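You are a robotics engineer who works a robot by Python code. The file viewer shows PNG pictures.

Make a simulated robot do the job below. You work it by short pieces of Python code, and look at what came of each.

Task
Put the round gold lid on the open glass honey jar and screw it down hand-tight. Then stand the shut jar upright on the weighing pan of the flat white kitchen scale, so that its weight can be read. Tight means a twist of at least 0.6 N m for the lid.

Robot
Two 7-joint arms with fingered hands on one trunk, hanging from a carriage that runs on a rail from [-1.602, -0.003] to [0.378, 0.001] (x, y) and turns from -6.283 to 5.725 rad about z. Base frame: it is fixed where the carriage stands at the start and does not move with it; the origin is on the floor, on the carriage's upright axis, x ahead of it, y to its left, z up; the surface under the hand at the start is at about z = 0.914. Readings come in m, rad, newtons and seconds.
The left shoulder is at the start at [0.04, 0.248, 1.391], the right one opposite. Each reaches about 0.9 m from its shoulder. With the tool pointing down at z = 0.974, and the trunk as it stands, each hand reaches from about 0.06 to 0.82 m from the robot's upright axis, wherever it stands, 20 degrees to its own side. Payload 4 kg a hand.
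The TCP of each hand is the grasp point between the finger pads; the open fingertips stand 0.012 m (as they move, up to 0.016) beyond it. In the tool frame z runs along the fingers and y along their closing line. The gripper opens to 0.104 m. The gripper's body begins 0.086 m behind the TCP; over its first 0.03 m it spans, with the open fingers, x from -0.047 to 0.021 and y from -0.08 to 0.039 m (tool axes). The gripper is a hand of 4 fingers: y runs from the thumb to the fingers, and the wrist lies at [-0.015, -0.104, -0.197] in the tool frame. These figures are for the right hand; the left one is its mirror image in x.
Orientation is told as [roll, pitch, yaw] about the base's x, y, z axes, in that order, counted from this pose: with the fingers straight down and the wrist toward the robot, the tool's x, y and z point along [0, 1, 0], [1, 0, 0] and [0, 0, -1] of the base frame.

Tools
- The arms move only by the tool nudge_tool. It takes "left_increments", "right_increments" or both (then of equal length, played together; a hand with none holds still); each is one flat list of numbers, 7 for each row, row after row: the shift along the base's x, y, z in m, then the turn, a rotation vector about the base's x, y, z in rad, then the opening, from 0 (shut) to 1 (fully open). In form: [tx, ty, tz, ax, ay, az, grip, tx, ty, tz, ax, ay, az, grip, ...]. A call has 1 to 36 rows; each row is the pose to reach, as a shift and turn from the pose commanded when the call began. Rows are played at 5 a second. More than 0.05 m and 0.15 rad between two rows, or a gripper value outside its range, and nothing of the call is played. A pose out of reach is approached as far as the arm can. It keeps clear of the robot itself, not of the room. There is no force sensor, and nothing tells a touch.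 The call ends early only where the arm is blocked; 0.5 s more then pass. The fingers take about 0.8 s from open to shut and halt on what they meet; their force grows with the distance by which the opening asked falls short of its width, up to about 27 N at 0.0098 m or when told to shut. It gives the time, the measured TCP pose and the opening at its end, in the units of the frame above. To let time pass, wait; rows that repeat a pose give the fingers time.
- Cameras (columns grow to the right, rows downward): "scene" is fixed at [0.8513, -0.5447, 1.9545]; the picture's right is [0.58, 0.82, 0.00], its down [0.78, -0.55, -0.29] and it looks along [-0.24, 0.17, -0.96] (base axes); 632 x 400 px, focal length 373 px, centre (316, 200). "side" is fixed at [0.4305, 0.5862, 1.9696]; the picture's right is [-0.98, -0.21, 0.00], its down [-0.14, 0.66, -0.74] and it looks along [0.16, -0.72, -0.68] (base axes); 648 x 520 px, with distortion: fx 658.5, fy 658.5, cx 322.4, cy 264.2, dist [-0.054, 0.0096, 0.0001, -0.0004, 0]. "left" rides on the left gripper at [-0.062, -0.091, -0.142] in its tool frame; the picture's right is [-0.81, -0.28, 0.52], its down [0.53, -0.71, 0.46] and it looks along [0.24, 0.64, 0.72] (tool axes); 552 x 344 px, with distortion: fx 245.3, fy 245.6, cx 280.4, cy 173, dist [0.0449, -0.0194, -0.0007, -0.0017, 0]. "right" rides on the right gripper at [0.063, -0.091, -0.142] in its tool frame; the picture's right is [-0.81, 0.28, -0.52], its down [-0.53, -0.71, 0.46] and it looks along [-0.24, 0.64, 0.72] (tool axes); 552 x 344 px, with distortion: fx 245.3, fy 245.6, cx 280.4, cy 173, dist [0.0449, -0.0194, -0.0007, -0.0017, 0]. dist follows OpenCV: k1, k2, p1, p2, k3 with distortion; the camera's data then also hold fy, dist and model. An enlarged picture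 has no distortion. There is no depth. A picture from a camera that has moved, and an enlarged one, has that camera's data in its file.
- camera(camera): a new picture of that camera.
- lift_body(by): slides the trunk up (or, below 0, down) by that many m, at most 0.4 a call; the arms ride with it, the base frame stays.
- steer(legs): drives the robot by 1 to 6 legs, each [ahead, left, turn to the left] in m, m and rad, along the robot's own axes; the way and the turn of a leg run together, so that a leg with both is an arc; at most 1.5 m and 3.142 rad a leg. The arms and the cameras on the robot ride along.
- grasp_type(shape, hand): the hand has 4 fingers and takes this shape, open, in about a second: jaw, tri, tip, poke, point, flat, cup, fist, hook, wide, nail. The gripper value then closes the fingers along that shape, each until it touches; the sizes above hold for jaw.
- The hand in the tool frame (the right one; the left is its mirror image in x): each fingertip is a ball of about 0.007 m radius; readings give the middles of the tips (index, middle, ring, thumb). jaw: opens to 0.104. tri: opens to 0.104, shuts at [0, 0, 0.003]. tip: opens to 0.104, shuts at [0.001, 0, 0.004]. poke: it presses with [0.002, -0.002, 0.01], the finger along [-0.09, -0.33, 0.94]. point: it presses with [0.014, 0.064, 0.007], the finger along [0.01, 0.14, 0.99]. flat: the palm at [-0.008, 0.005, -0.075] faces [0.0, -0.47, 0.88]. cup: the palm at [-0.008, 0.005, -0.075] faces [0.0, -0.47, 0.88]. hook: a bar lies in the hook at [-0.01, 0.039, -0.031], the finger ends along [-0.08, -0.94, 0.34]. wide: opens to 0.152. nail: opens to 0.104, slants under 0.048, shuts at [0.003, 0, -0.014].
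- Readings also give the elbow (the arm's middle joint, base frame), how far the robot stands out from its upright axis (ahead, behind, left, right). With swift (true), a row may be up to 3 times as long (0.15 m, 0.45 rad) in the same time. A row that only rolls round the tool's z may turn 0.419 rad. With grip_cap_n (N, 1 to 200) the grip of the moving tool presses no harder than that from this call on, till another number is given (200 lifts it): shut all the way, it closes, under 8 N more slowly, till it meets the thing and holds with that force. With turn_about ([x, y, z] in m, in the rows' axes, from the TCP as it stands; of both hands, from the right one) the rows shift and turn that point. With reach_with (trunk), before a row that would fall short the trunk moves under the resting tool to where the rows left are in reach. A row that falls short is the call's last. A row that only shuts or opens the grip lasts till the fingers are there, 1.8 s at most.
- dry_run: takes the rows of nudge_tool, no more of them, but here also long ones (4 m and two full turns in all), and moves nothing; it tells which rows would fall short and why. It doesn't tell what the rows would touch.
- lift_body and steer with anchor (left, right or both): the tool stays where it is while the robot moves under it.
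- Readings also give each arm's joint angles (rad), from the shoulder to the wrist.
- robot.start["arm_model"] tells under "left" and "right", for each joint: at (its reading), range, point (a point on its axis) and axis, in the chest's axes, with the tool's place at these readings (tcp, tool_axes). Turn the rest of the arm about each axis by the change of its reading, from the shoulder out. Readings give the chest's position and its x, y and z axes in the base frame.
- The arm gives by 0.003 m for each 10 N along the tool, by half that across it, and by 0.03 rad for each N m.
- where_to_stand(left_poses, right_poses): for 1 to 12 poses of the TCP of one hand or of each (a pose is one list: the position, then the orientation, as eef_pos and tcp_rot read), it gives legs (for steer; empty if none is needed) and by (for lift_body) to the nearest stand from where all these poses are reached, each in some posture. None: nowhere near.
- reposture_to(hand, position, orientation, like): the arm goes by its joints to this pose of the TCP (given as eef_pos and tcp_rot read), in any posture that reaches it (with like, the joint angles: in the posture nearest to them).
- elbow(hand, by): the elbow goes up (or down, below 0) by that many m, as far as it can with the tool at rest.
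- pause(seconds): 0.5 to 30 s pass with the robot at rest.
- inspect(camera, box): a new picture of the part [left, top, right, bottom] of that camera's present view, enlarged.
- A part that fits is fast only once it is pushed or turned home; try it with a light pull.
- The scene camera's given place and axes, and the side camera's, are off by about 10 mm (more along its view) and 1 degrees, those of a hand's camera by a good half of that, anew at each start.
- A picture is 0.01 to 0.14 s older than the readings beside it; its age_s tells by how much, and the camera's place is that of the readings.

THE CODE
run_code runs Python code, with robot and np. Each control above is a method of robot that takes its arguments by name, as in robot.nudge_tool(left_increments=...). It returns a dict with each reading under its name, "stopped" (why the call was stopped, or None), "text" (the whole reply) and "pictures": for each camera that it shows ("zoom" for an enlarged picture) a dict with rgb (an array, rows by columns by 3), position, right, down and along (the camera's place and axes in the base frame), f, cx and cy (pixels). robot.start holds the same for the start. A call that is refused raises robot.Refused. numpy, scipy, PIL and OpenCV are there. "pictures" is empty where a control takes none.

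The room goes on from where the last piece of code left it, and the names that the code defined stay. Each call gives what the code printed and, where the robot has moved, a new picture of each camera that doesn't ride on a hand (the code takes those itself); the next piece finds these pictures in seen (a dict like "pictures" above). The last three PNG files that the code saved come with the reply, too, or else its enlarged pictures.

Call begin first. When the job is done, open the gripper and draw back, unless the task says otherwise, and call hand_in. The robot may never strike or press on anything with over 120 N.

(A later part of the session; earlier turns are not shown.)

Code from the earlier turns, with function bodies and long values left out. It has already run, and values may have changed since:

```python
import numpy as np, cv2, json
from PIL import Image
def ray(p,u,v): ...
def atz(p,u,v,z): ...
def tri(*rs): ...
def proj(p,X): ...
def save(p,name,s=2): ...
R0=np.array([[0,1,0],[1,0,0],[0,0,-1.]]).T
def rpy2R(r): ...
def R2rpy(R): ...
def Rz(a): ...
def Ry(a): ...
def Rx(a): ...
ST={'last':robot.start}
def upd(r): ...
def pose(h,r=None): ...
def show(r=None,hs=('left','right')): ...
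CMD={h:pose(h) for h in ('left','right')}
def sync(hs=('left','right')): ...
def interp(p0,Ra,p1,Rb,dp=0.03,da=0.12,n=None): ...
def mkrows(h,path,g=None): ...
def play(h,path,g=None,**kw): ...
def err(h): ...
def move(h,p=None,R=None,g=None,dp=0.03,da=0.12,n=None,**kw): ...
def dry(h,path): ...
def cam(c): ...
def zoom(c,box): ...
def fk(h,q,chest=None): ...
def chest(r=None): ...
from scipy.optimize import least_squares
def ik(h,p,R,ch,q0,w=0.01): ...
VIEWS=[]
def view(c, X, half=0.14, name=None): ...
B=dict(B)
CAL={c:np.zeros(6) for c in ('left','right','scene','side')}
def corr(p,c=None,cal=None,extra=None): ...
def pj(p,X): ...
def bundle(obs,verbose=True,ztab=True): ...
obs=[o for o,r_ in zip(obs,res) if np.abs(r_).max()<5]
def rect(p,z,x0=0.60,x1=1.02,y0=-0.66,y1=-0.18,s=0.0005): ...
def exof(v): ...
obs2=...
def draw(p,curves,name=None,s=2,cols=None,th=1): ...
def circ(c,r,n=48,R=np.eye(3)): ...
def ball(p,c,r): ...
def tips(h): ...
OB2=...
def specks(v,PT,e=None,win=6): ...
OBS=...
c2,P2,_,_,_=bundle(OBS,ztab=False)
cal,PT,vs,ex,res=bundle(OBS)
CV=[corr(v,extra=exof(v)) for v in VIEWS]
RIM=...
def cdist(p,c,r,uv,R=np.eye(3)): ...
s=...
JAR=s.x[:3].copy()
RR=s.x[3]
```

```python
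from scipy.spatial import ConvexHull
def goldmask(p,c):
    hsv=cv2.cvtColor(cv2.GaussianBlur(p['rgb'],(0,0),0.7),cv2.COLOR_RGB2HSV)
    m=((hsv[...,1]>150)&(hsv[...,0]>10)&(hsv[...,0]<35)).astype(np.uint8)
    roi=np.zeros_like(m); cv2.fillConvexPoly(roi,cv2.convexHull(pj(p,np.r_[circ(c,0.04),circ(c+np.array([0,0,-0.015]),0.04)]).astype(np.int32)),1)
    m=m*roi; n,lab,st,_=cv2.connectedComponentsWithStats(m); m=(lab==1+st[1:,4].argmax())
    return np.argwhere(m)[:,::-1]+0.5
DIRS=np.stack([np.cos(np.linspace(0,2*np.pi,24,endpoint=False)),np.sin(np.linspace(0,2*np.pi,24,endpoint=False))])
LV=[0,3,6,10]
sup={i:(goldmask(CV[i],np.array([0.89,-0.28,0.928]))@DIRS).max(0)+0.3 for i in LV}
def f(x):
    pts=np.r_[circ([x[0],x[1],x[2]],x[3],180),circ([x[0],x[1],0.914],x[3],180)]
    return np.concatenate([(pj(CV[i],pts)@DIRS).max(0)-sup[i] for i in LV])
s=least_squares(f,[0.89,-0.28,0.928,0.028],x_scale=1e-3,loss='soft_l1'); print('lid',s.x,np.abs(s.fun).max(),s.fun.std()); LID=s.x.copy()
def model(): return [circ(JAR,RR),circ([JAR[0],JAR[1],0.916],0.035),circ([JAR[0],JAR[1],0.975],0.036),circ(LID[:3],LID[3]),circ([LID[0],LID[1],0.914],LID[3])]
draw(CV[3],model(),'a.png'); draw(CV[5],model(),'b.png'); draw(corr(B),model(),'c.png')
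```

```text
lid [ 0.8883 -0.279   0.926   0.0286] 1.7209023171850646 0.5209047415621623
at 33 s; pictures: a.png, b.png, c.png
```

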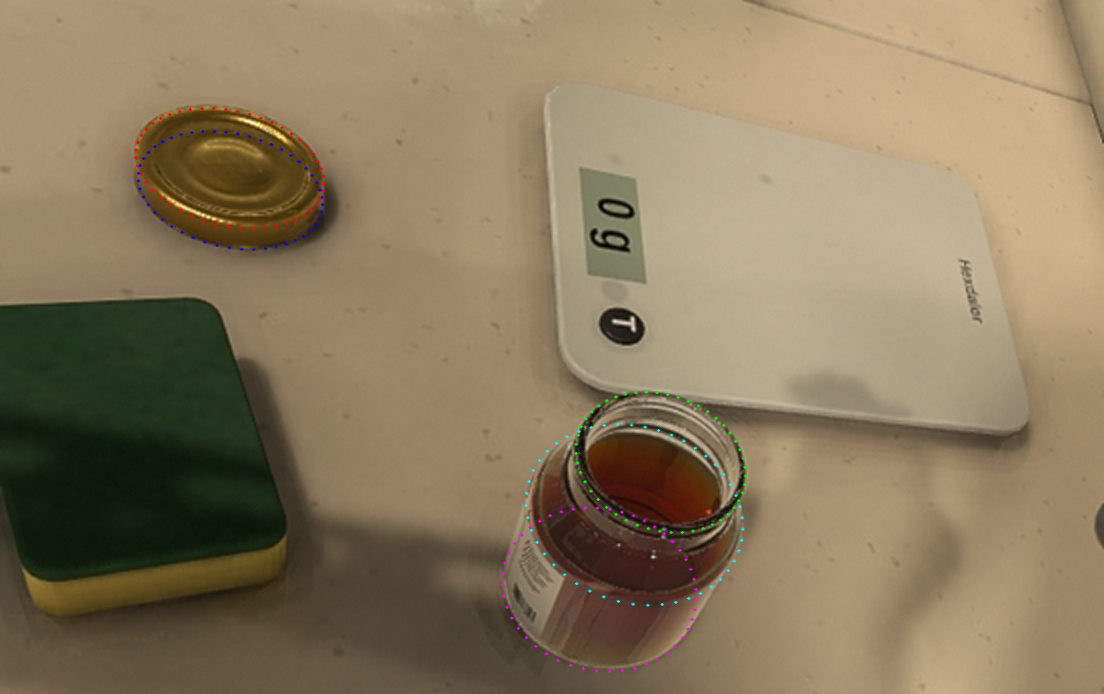

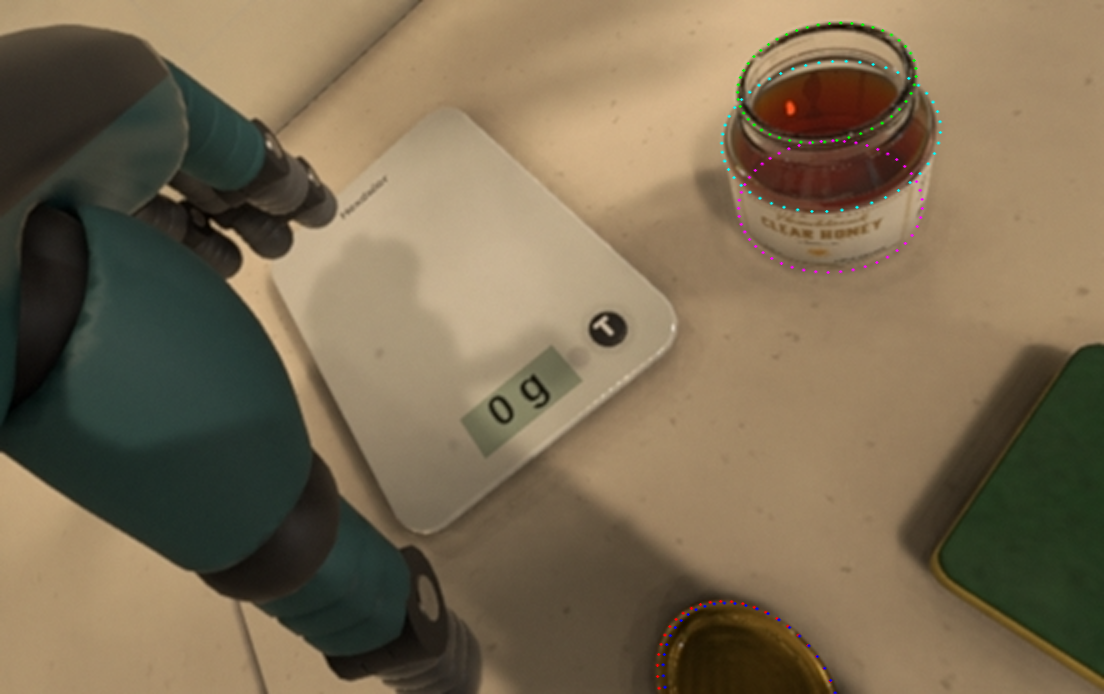

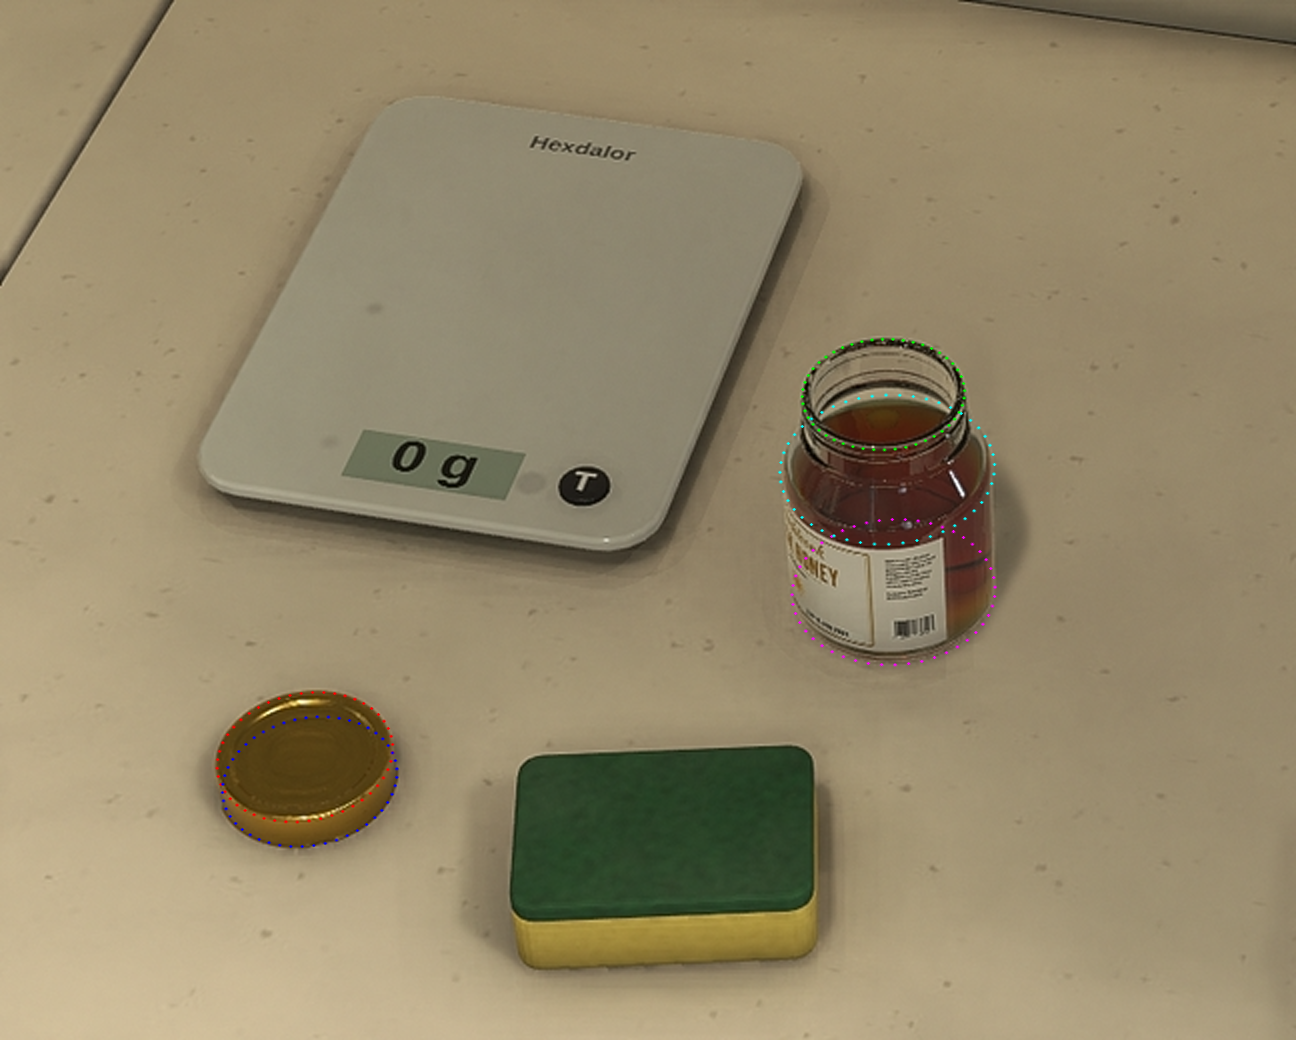

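```python
def sideR(phi,tau):
    Rs=np.array([[0,0,1],[0,-1,0],[1,0,0.]]).T
    return Rz(phi)@Ry(tau)@Rs
RG=sideR(np.radians(-5),np.radians(20)); print(RG,R2rpy(RG))
PG=np.array([JAR[0],JAR[1],0.961])
pre=PG-0.10*RG[:,2]
p0,Ra=CMD['right']
mid=np.array([0.62,-0.40,1.12])
path=interp(p0,Ra,mid,RG)+interp(mid,RG,pre,RG)+interp(pre,RG,PG,RG)
q=np.array(ST['last']['right_joint angles'])
for p,R in path:
    q,e1,e2=ik('right',p,R,chest(),q); _,_,pts=fk('right',q,chest())
    print(p,q,round(e1,4),round(e2,3),'elbow',pts[3],'wrist',pts[5])
print(dry('right',path))
```

```text
[[ 0.3407 -0.0872  0.9361]
 [-0.0298 -0.9962 -0.0819]
 [ 0.9397  0.     -0.342 ]] [ 1.2217 -0.     -1.6581]
[ 0.5473 -0.3992  1.1971] [ 0.3245  0.303  -0.5119  2.3481  0.3146 -1.7577  0.4638] 0.0 0.0 elbow [ 0.1847 -0.3194  1.1467] wrist [ 0.44   -0.3536  1.388 ]
[ 0.5529 -0.3992  1.1911] [ 0.2565  0.2933 -0.4853  2.3586  0.2835 -1.6757  0.5196] 0.0 0.0 elbow [ 0.1759 -0.3019  1.1384] wrist [ 0.4331 -0.3535  1.3745]
[ 0.5585 -0.3993  1.1852] [ 0.187   0.2801 -0.462   2.3664  0.2498 -1.5889  0.5757] 0.0 0.0 elbow [ 0.1676 -0.2829  1.131 ] wrist [ 0.427  -0.3523  1.36  ]
[ 0.5641 -0.3994  1.1793] [ 0.1168  0.2628 -0.4419  2.3706  0.2134 -1.4978  0.6322] 0.0 0.0 elbow [ 0.16   -0.2625  1.1246] wrist [ 0.4218 -0.35    1.3447]
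[ 0.5697 -0.3994  1.1734] [ 0.0469  0.2409 -0.4252  2.3707  0.1746 -1.4025  0.6894] 0.0 0.0 elbow [ 0.1536 -0.2408  1.1195] wrist [ 0.4175 -0.3466  1.3286]
[ 0.5753 -0.3995  1.1674] [-0.0221  0.2136 -0.4116  2.3661  0.1333 -1.3038  0.747 ] 0.0 0.0 elbow [ 0.1485 -0.2181  1.1157] wrist [ 0.4144 -0.3422  1.3119]
[ 0.5808 -0.3996  1.1615] [-0.0892  0.1803 -0.4009  2.3562  0.0901 -1.2021  0.805 ] 0.0 0.0 elbow [ 0.1453 -0.1944  1.1134] wrist [ 0.4124 -0.3369  1.2947]
[ 0.5864 -0.3996  1.1556] [-0.1538  0.1405 -0.3923  2.3408  0.0454 -1.098   0.8631] 0.0 0.0 elbow [ 0.1442 -0.17    1.1125] wrist [ 0.4119 -0.3306  1.2772]
[ 0.592  -0.3997  1.1496] [-0.2154  0.0935 -0.3851  2.3197 -0.0001 -0.9921  0.9207] 0.0 0.0 elbow [ 0.1457 -0.145   1.1133] wrist [ 0.4127 -0.3235  1.2595]
[ 0.5976 -0.3997  1.1437] [-0.2735  0.0387 -0.3784  2.2927 -0.0453 -0.8848  0.9769] 0.0 0.0 elbow [ 0.15   -0.1196  1.1157] wrist [ 0.415  -0.3158  1.2418]
[ 0.6032 -0.3998  1.1378] [-0.3279 -0.0239 -0.3711  2.2599 -0.0888 -0.7763  1.0307] 0.0 0.0 elbow [ 0.1574 -0.0943  1.1199] wrist [ 0.4187 -0.3073  1.2242]
[ 0.6088 -0.3999  1.1319] [-0.3784 -0.0944 -0.3624  2.2215 -0.1288 -0.667   1.0808] 0.0 0.0 elbow [ 0.1679 -0.0694  1.1262] wrist [ 0.4241 -0.2984  1.2068]
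[ 0.6144 -0.3999  1.1259] [-0.4246 -0.1718 -0.3514  2.1777 -0.163  -0.5569  1.1258] 0.0 0.0 elbow [ 0.1815 -0.0455  1.1345] wrist [ 0.4309 -0.2891  1.1898]
[ 0.62 -0.4   1.12] [-0.4657 -0.2546 -0.3378  2.1289 -0.1892 -0.4468  1.1647] 0.0 0.0 elbow [ 0.1979 -0.0236  1.1447] wrist [ 0.4393 -0.2794  1.1734]
[ 0.6213 -0.3988  1.095 ] [-0.4664 -0.2449 -0.322   2.0636 -0.1817 -0.3772  1.1737] 0.0 0.0 elbow [ 0.1947 -0.0251  1.1438] wrist [ 0.4406 -0.2782  1.1484]
[ 0.6227 -0.3975  1.0701] [-0.4621 -0.2378 -0.3064  1.994  -0.1756 -0.3088  1.1817] 0.0 0.0 elbow [ 0.193  -0.0275  1.1426] wrist [ 0.442  -0.277   1.1235]
[ 0.624  -0.3963  1.0451] [-0.4529 -0.233  -0.2908  1.9201 -0.1706 -0.2413  1.1887] 0.0 0.0 elbow [ 0.1929 -0.0307  1.1411] wrist [ 0.4433 -0.2757  1.0985]
[ 0.6253 -0.3951  1.0202] [-0.4392 -0.2304 -0.2751  1.8416 -0.1666 -0.1742  1.1947] 0.0 0.0 elbow [ 0.194  -0.0348  1.1392] wrist [ 0.4446 -0.2745  1.0736]
[ 0.6267 -0.3938  0.9952] [-0.4207 -0.2297 -0.259   1.7582 -0.1634 -0.1072  1.1994] 0.0 0.0 elbow [ 0.1965 -0.0398  1.1371] wrist [ 0.4459 -0.2733  1.0486]
[ 0.6501 -0.3959  0.9867] [-0.3695 -0.285  -0.2458  1.6715 -0.1872 -0.0816  1.1825] 0.0 0.0 elbow [ 0.2201 -0.045   1.1368] wrist [ 0.4693 -0.2753  1.04  ]
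[ 0.6735 -0.3979  0.9781] [-0.3156 -0.3405 -0.2242  1.5787 -0.2106 -0.0507  1.1641] 0.0 0.0 elbow [ 0.2438 -0.0511  1.1381] wrist [ 0.4927 -0.2774  1.0315]
[ 0.6969 -0.4     0.9696] [-0.2575 -0.396  -0.1927  1.4787 -0.2332 -0.0142  1.1432] 0.0 0.0 elbow [ 0.2676 -0.0584  1.141 ] wrist [ 0.5162 -0.2794  1.0229]
[ 0.7203 -0.402   0.961 ] [-0.183  -0.4014 -0.2026  1.3682  0.9273  0.0491 -0.0031] 0.0001 0.002 elbow [ 0.2814 -0.0759  1.1392] wrist [ 0.5394 -0.2814  1.0138]
every row is in reach
right fingertips at the last pose, as now bent (base frame): [[0.72, -0.461, 0.963], [0.715, -0.461, 0.947], [0.706, -0.46, 0.933], [0.728, -0.344, 0.958]]
at 33 s; pictures: scene, side
```

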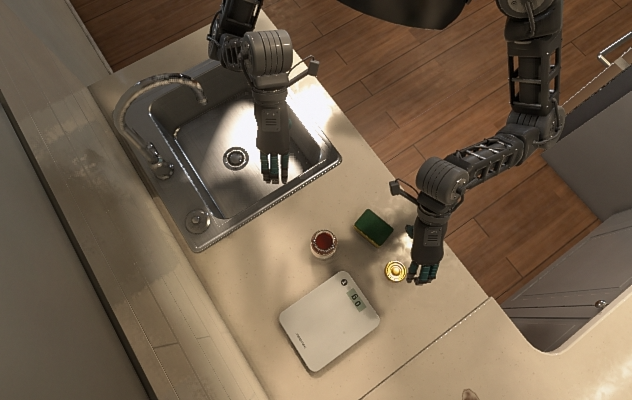

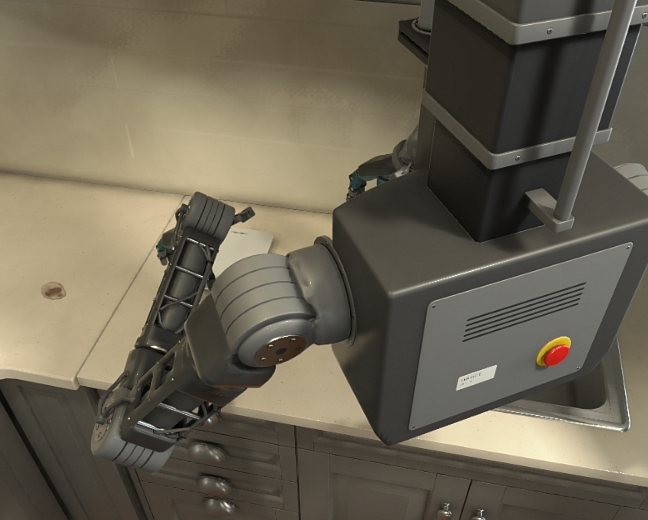

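```python
RG=sideR(np.radians(-20),np.radians(20))
pre=PG-0.10*RG[:,2]; print(pre)
mid=np.array([0.63,-0.375,1.12])
p0,Ra=CMD['right']
path=interp(p0,Ra,mid,RG)
print(dry('right',path+interp(mid,RG,pre,RG)+interp(pre,RG,PG,RG)))
n=len(path)
play('right',path[:n//2]); show(hs=['right'])
if ST['last']['right_elbow'][1]>-0.37:
    play('right',path[n//2:]); show(hs=['right'])
```

```text
[ 0.632  -0.3699  0.9952]
every row is in reach
right fingertips at the last pose, as now bent (base frame): [[0.705, -0.459, 0.963], [0.7, -0.458, 0.947], [0.691, -0.455, 0.933], [0.743, -0.348, 0.958]]
right pos [0.5832, -0.3876, 1.1626] rot [0.567, -0.214, -1.216] w 0.1038 elbow [0.1367, -0.1996, 1.115] q [-0.084, 0.218, -0.536, 2.384, -0.147, -1.227, 0.977]
clock 35.2 robot [0.3707, -0.001, -0.988] chest [0.3693, 0.001, 1.4365]
right pos [0.6312, -0.3745, 1.119] rot [1.23, 0.001, -1.92] w 0.1038 elbow [0.1455, -0.151, 1.1148] q [-0.188, 0.134, -0.803, 2.047, -1.084, -0.977, 2.414]
clock 37.3 robot [0.3707, -0.001, -0.988] chest [0.3692, 0.001, 1.4366]
at 37 s; pictures: scene, side
```

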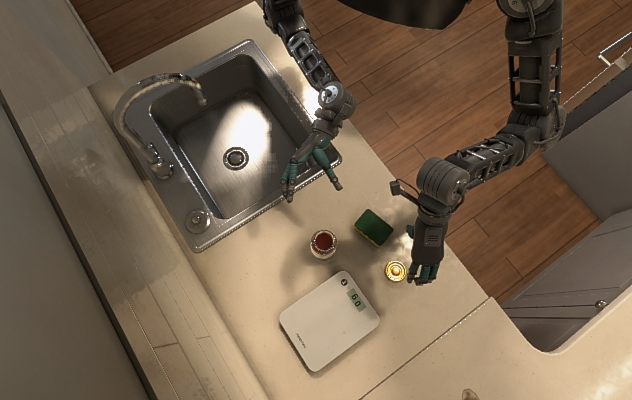

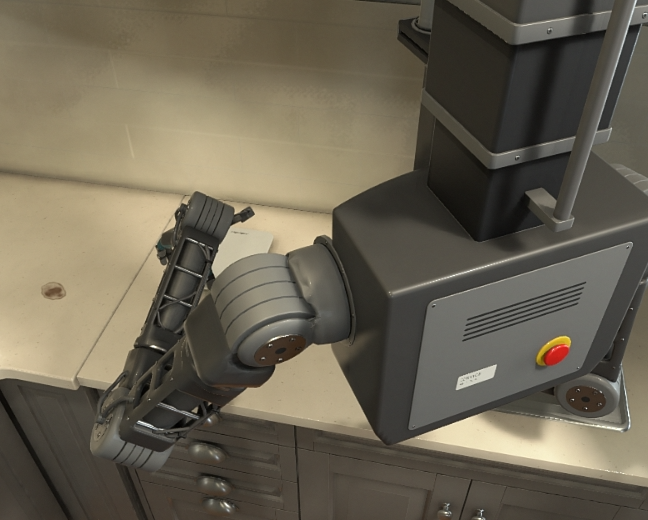

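```python
move('right',pre,RG,dp=0.02); show(hs=['right'])
v=view('right',[0.74,-0.41,0.95],0.09)
draw(corr(v),model(),'a.png')
save(cam('right'),'b.png')
z=zoom('scene',[250,140,410,300]); save(z,'c.png',1.5)
```

```text
right -> [0.6328, -0.3679, 0.9941] [1.232, 0.001, -1.918] w 0.1038 err [ 0.0008  0.002  -0.0011] [-0.0026 -0.01    0.0019]
right pos [0.6328, -0.3679, 0.9941] rot [1.232, 0.001, -1.918] w 0.1038 elbow [0.1443, -0.1677, 1.1118] q [-0.131, 0.175, -0.869, 1.686, -1.297, -0.913, 2.852]
clock 39.0 robot [0.3707, -0.001, -0.988] chest [0.3694, 0.001, 1.4366]
at 39 s; pictures: scene, side, a.png, b.png, c.png
```

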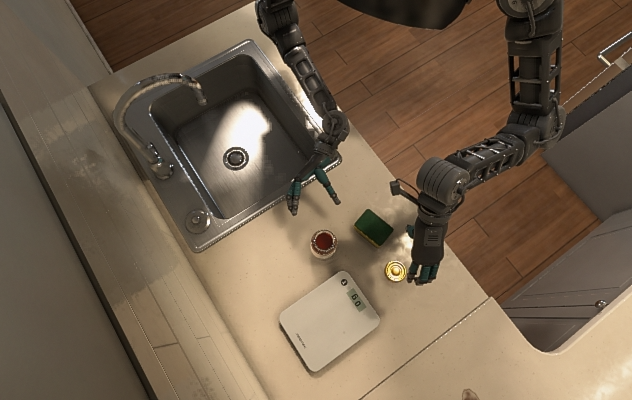

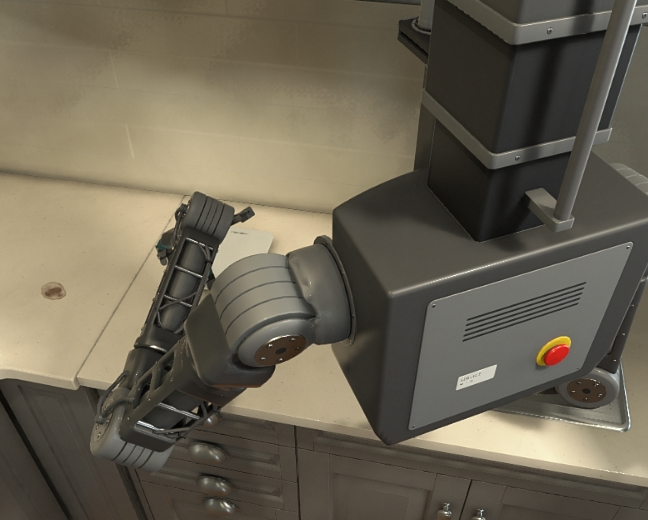

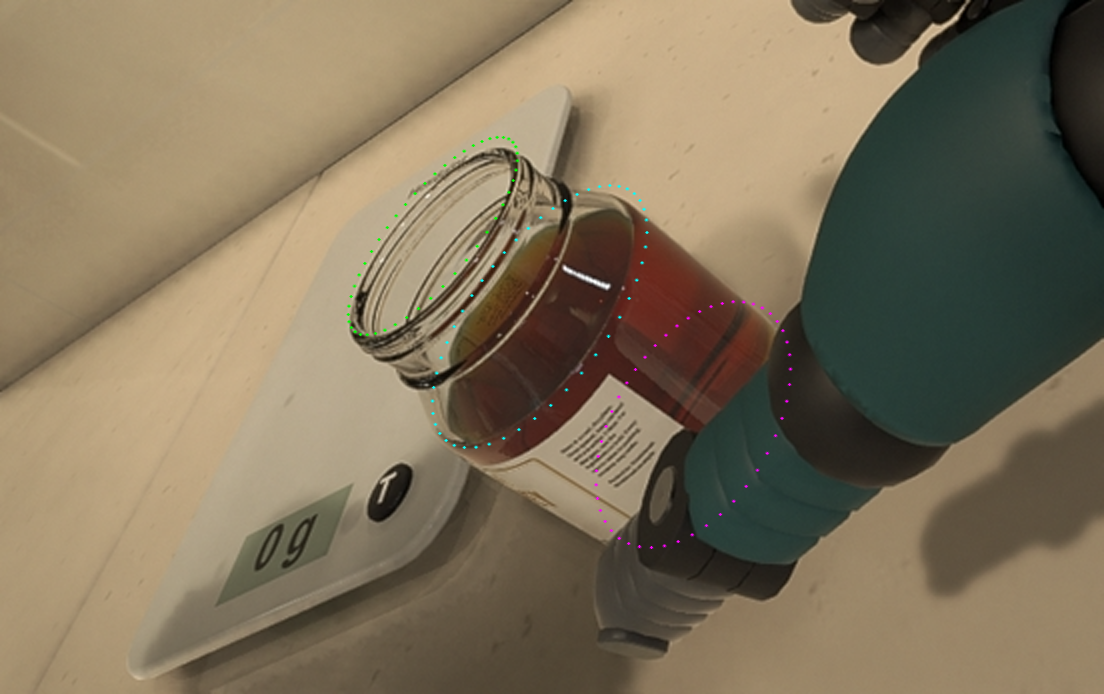

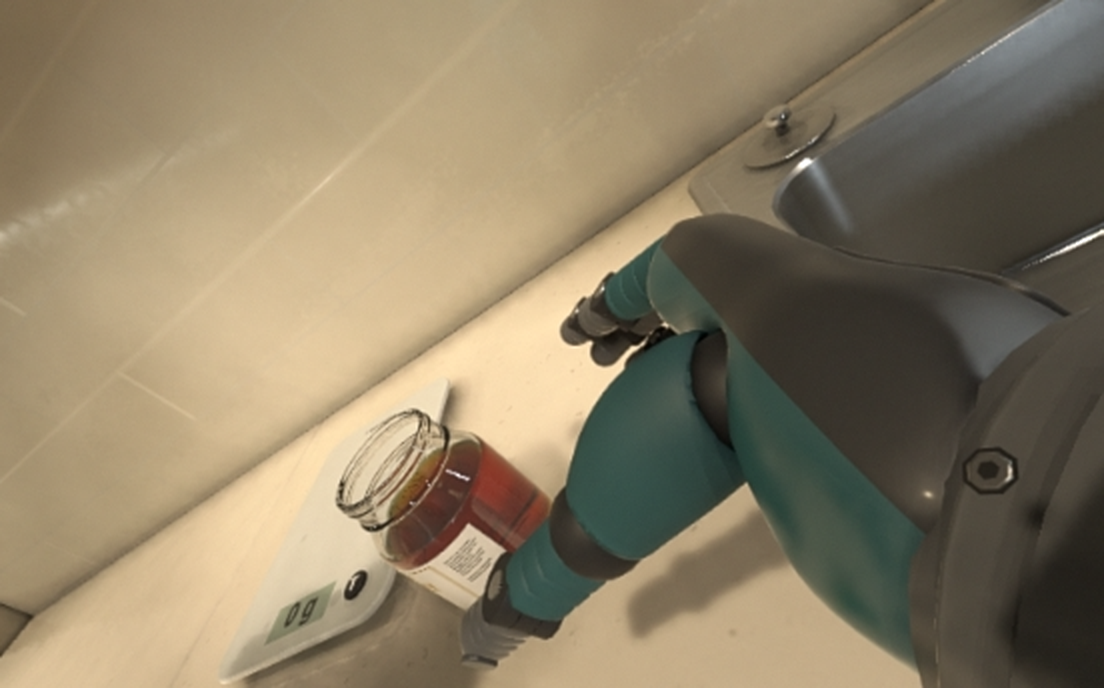

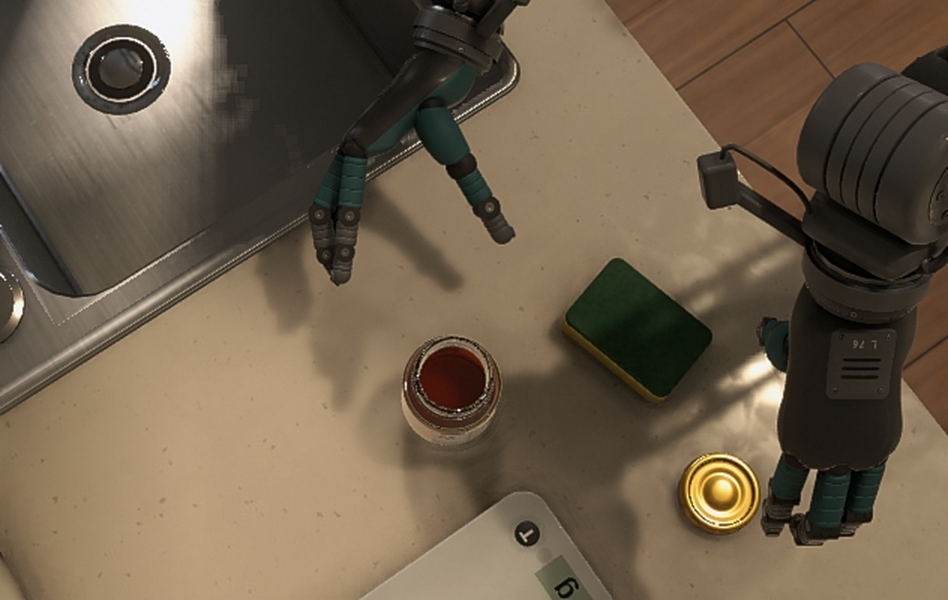

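```python
print(dry('right',interp(pre,RG,PG,RG)))
move('right',PG-0.04*RG[:,2],RG,dp=0.012); show(hs=['right'])
move('right',PG,RG,dp=0.008); show(hs=['right']); print(tips('right'))
v=view('right',[0.72,-0.40,0.95],0.07)
draw(corr(v),model(),'a.png')
z=dict(zoom('scene',[280,190,380,280])); z['cam']='scene'; zc=corr(z); draw(zc,model()[:3]+[ball(zc,t,0.007) for t in tips('right')],'c.png',1.5)
```

```text
every row is in reach
right fingertips at the last pose, as now bent (base frame): [[0.705, -0.459, 0.963], [0.7, -0.458, 0.947], [0.691, -0.455, 0.933], [0.743, -0.348, 0.958]]
right -> [0.6814, -0.3941, 0.9766] [1.224, -0.019, -1.942] w 0.1017 err [-0.0035 -0.0049  0.0019] [-0.0186  0.0046 -0.0221]
right pos [0.6814, -0.3941, 0.9766] rot [1.224, -0.019, -1.942] w 0.1017 elbow [0.2045, -0.1821, 1.1092] q [-0.002, 0.04, -0.859, 1.449, -1.332, -0.904, 2.902]
clock 40.5 robot [0.3706, -0.001, -0.988] chest [0.3681, 0.001, 1.4358]
right -> [0.72, -0.4022, 0.9593] [1.221, -0.002, -1.926] w 0.1031 err [-0.0003 -0.0002 -0.0017] [-0.0016  0.0014 -0.0061]
right pos [0.72, -0.4022, 0.9593] rot [1.221, -0.002, -1.926] w 0.1031 elbow [0.2426, -0.2017, 1.1189] q [0.122, -0.023, -0.902, 1.262, -1.302, -0.897, 2.981]
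clock 42.2 robot [0.3707, -0.001, -0.988] chest [0.3691, 0.0007, 1.4359]
[[ 0.7041 -0.4577  0.964 ]
 [ 0.6999 -0.457   0.9481]
 [ 0.6899 -0.4546  0.9338]
 [ 0.743  -0.3469  0.958 ]]
at 42 s; pictures: scene, side, a.png, c.png
```

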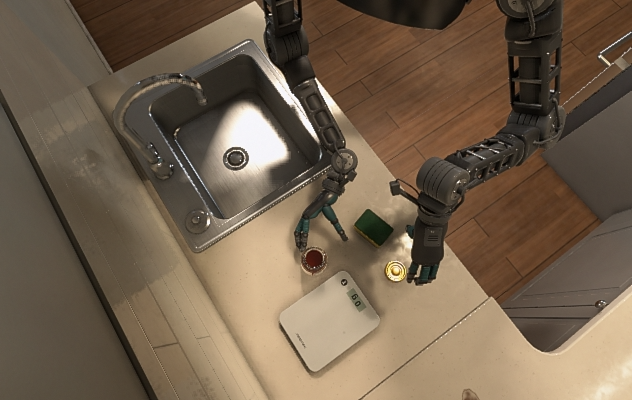

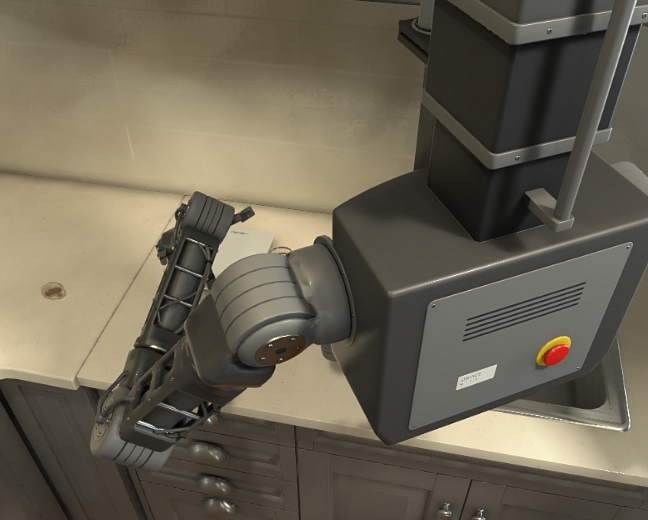

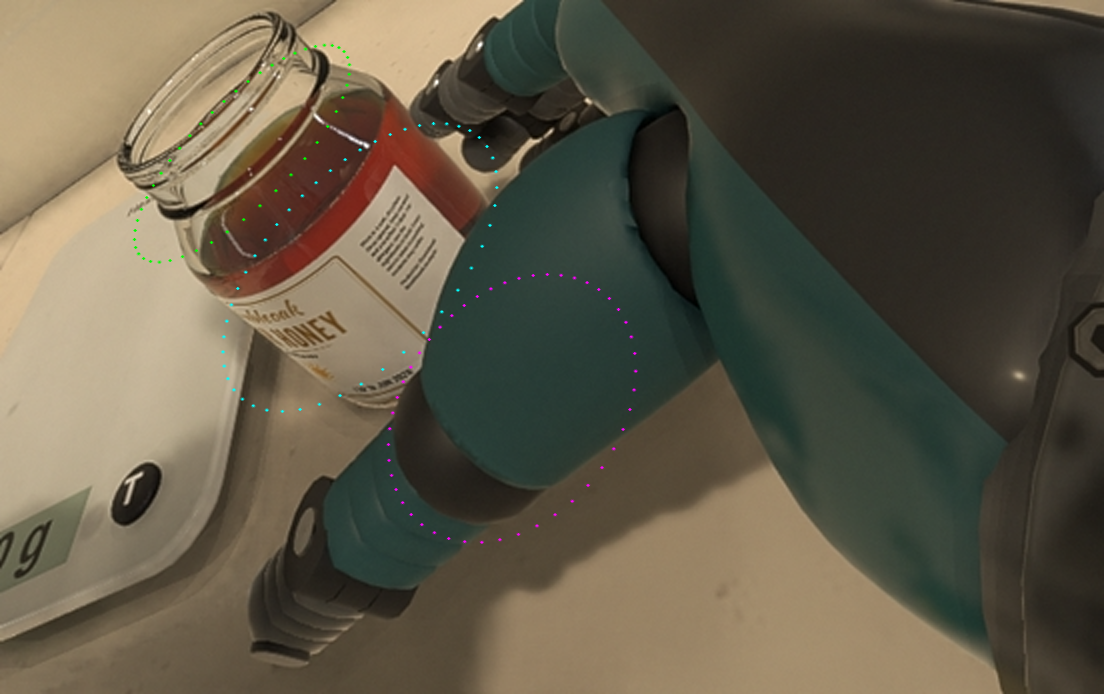

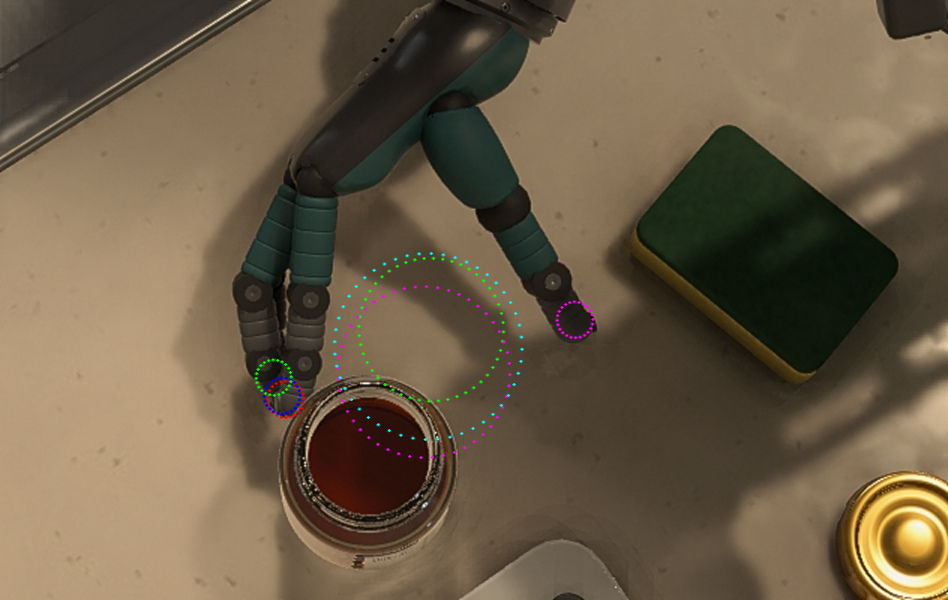

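```python
z=zoom('scene',[280,200,370,300]); save(z,'a.png',1.5)
move('right',PG-0.06*RG[:,2]+np.array([0,-0.004,0.0]),RG,dp=0.006); show(hs=['right'])
vr=view('right',[0.745,-0.445,0.95],0.07); save(vr,'b.png')
vl=view('left',[0.78,-0.44,0.95],0.10)
zs=dict(zoom('scene',[280,210,370,310])); zs['cam']='scene'; save(zs,'c.png',2)
```

```text
right -> [0.6679, -0.3881, 0.9799] [1.22, 0.0, -1.924] w 0.1033 err [ 0.0006 -0.0014 -0.0016] [ 0.0006  0.0016 -0.0041]
right pos [0.6679, -0.3881, 0.9799] rot [1.22, 0.0, -1.924] w 0.1033 elbow [0.1837, -0.186, 1.1128] q [-0.017, 0.108, -0.89, 1.532, -1.267, -0.918, 2.882]
clock 44.6 robot [0.3707, -0.001, -0.988] chest [0.3692, 0.0007, 1.4359]
at 45 s; pictures: scene, side, a.png, b.png, c.png
```

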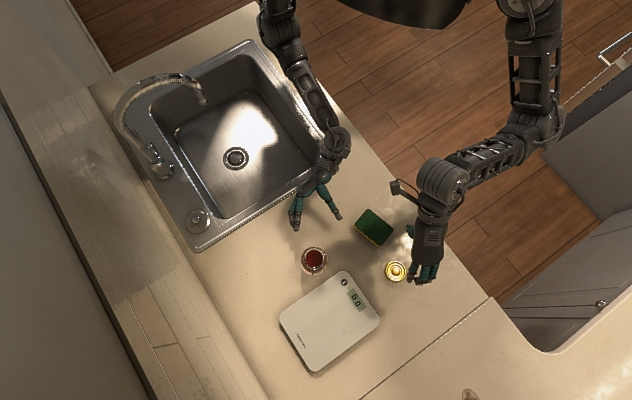

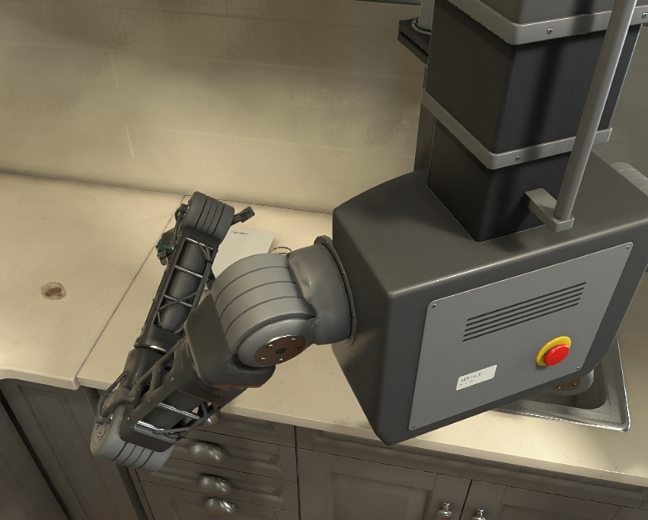

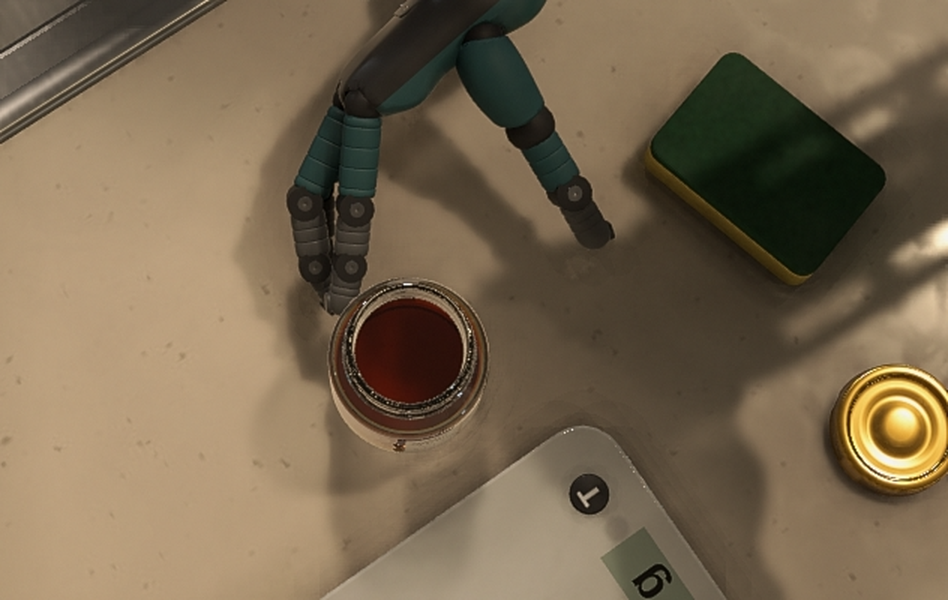

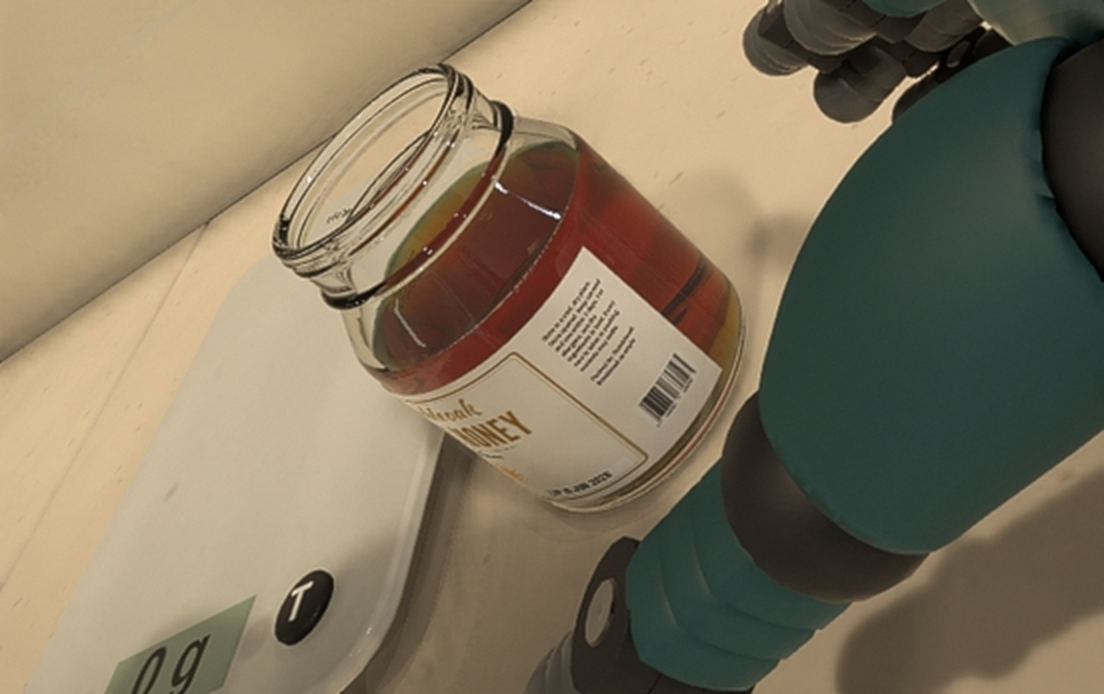

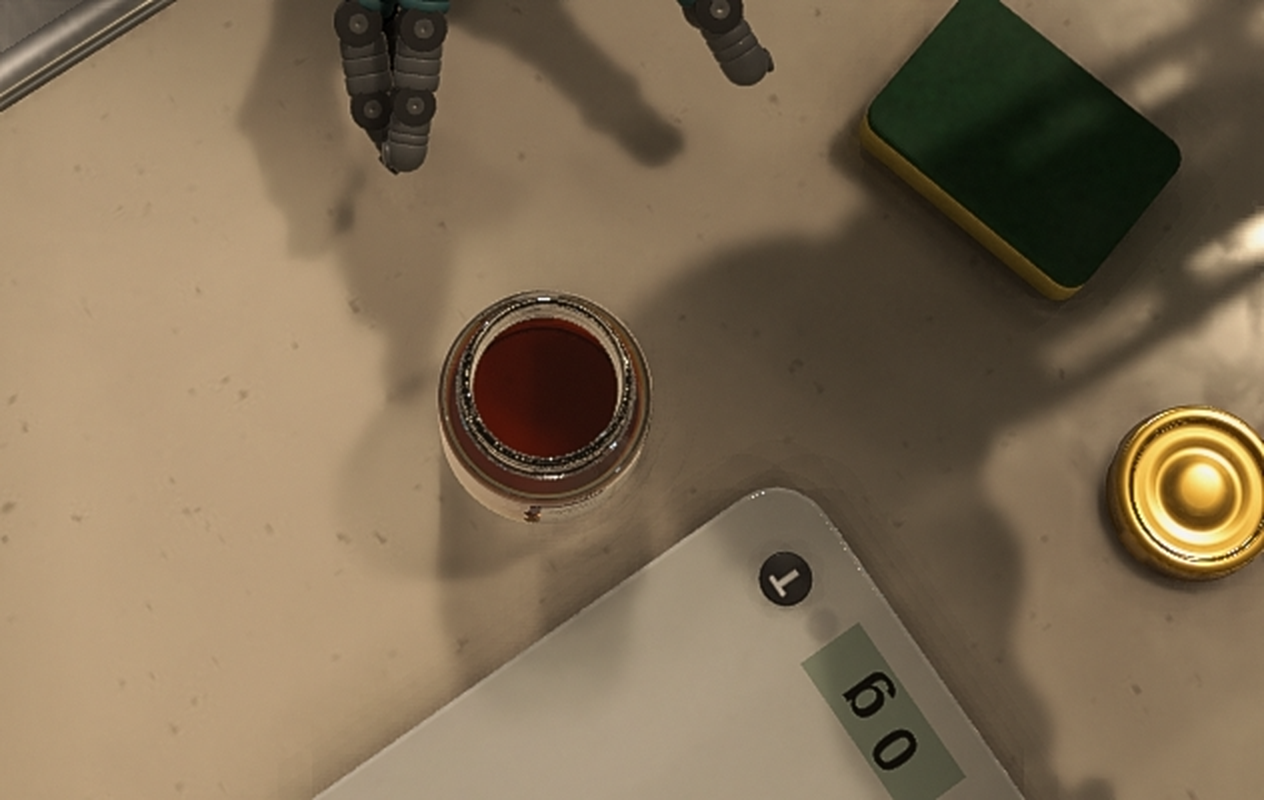

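```python
print([ (i,v['cam']) for i,v in enumerate(VIEWS)])
OB3={11:dict(D1=(216,605),D2=(252,526),D3=(353,484),D4=(327,562),T=(389,492)),
12:dict(D3=(92,486),D4=(69,561),T=(135,493)),
13:dict(D3=(256,595),D2=(118,661),T=(304,607),SP=(170,491))}
for i,o in OB3.items():
    for k,v in o.items():
        print(i,k,pj(corr(VIEWS[i]),PT[k])[0]*2,v); OBS.append((VIEWS[i],k,np.array(v)/2.))
for k,v in dict(D3=(801,663),D4=(860,623),D1=(966,778),T=(785,578)).items():
    print(k,pj(corr(zs),PT[k])[0]*2,v); OBS.append((zs,k,np.array(v)/2.))
OBS+=specks(zs,PT)
cal,PT,vs,ex,res=bundle(OBS); CAL.update(cal); print({k:v for k,v in PT.items() if k[0]!='K'})
zc=corr(zs); rc=corr(vr,extra=exof(vr)); lc=corr(vl)
s=least_squares(lambda x:np.r_[cdist(zc,x[:3],RR,np.array([(456,383),(545,292),(637,383),(547,476)])/2.),cdist(rc,x[:3],RR,np.array([(273,245),(443,63),(345,127)])/2.)],[0.744,-0.447,1.008],x_scale=1e-3,diff_step=1e-5)
print(s.x,s.fun); JAR=s.x.copy()
draw(zc,model(),'a.png');draw(rc,model(),'b.png');draw(lc,model(),'c.png')
```

```text
[(0, 'left'), (1, 'right'), (2, 'left'), (3, 'right'), (4, 'left'), (5, 'left'), (6, 'left'), (7, 'left'), (8, 'left'), (9, 'left'), (10, 'left'), (11, 'right'), (12, 'right'), (13, 'right'), (14, 'left')]
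11 D1 [214.4589 594.9246] (216, 605)
11 D2 [245.353  525.4705] (252, 526)
11 D3 [353.1224 471.5048] (353, 484)
11 D4 [324.9555 541.8775] (327, 562)
11 T [387.1211 480.2482] (389, 492)
12 D3 [ 97.1264 470.4806] (92, 486)
12 D4 [ 70.7719 544.4032] (69, 561)
12 T [139.5626 476.8501] (135, 493)
13 D3 [257.2758 582.5718] (256, 595)
13 D2 [117.7536 651.0985] (118, 661)
13 T [302.9232 593.7856] (304, 607)
13 SP [170.5109 481.9605] (170, 491)
D3 [805.5293 668.3878] (801, 663)
D4 [864.4412 622.6876] (860, 623)
D1 [977.2254 780.0435] (966, 778)
T [789.1993 579.245 ] (785, 578)
left [-0.0017 -0.0031  0.0147  0.0039  0.0031  0.0013]
right [ 0.0081 -0.0042  0.0007  0.0037 -0.0066  0.005 ]
scene [ 0.0489 -0.0015  0.0232 -0.0001 -0.0239  0.0047]
side [-0.0012 -0.0015  0.0002 -0.0015  0.0034  0.0037]
rms px 0.371805677003795 max 5.596128670606113
extra rms [0.0003 0.0004 0.0003 0.0007 0.0008 0.0007]
{'D1': array([ 0.9189, -0.4007,  0.9327]), 'D2': array([ 0.9193, -0.4245,  0.9326]), 'D3': array([ 0.8596, -0.4242,  0.9328]), 'D4': array([ 0.8595, -0.4006,  0.9325]), 'SP': array([ 0.9372, -0.4862,  0.9324]), 'T': array([ 0.8342, -0.4123,  0.9337])}
[ 0.745  -0.4461  1.0096] [-2.1415  1.5985  5.9511  3.8824 -3.5968  5.2494  1.133 ]
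at 45 s; pictures: a.png, b.png, c.png
```

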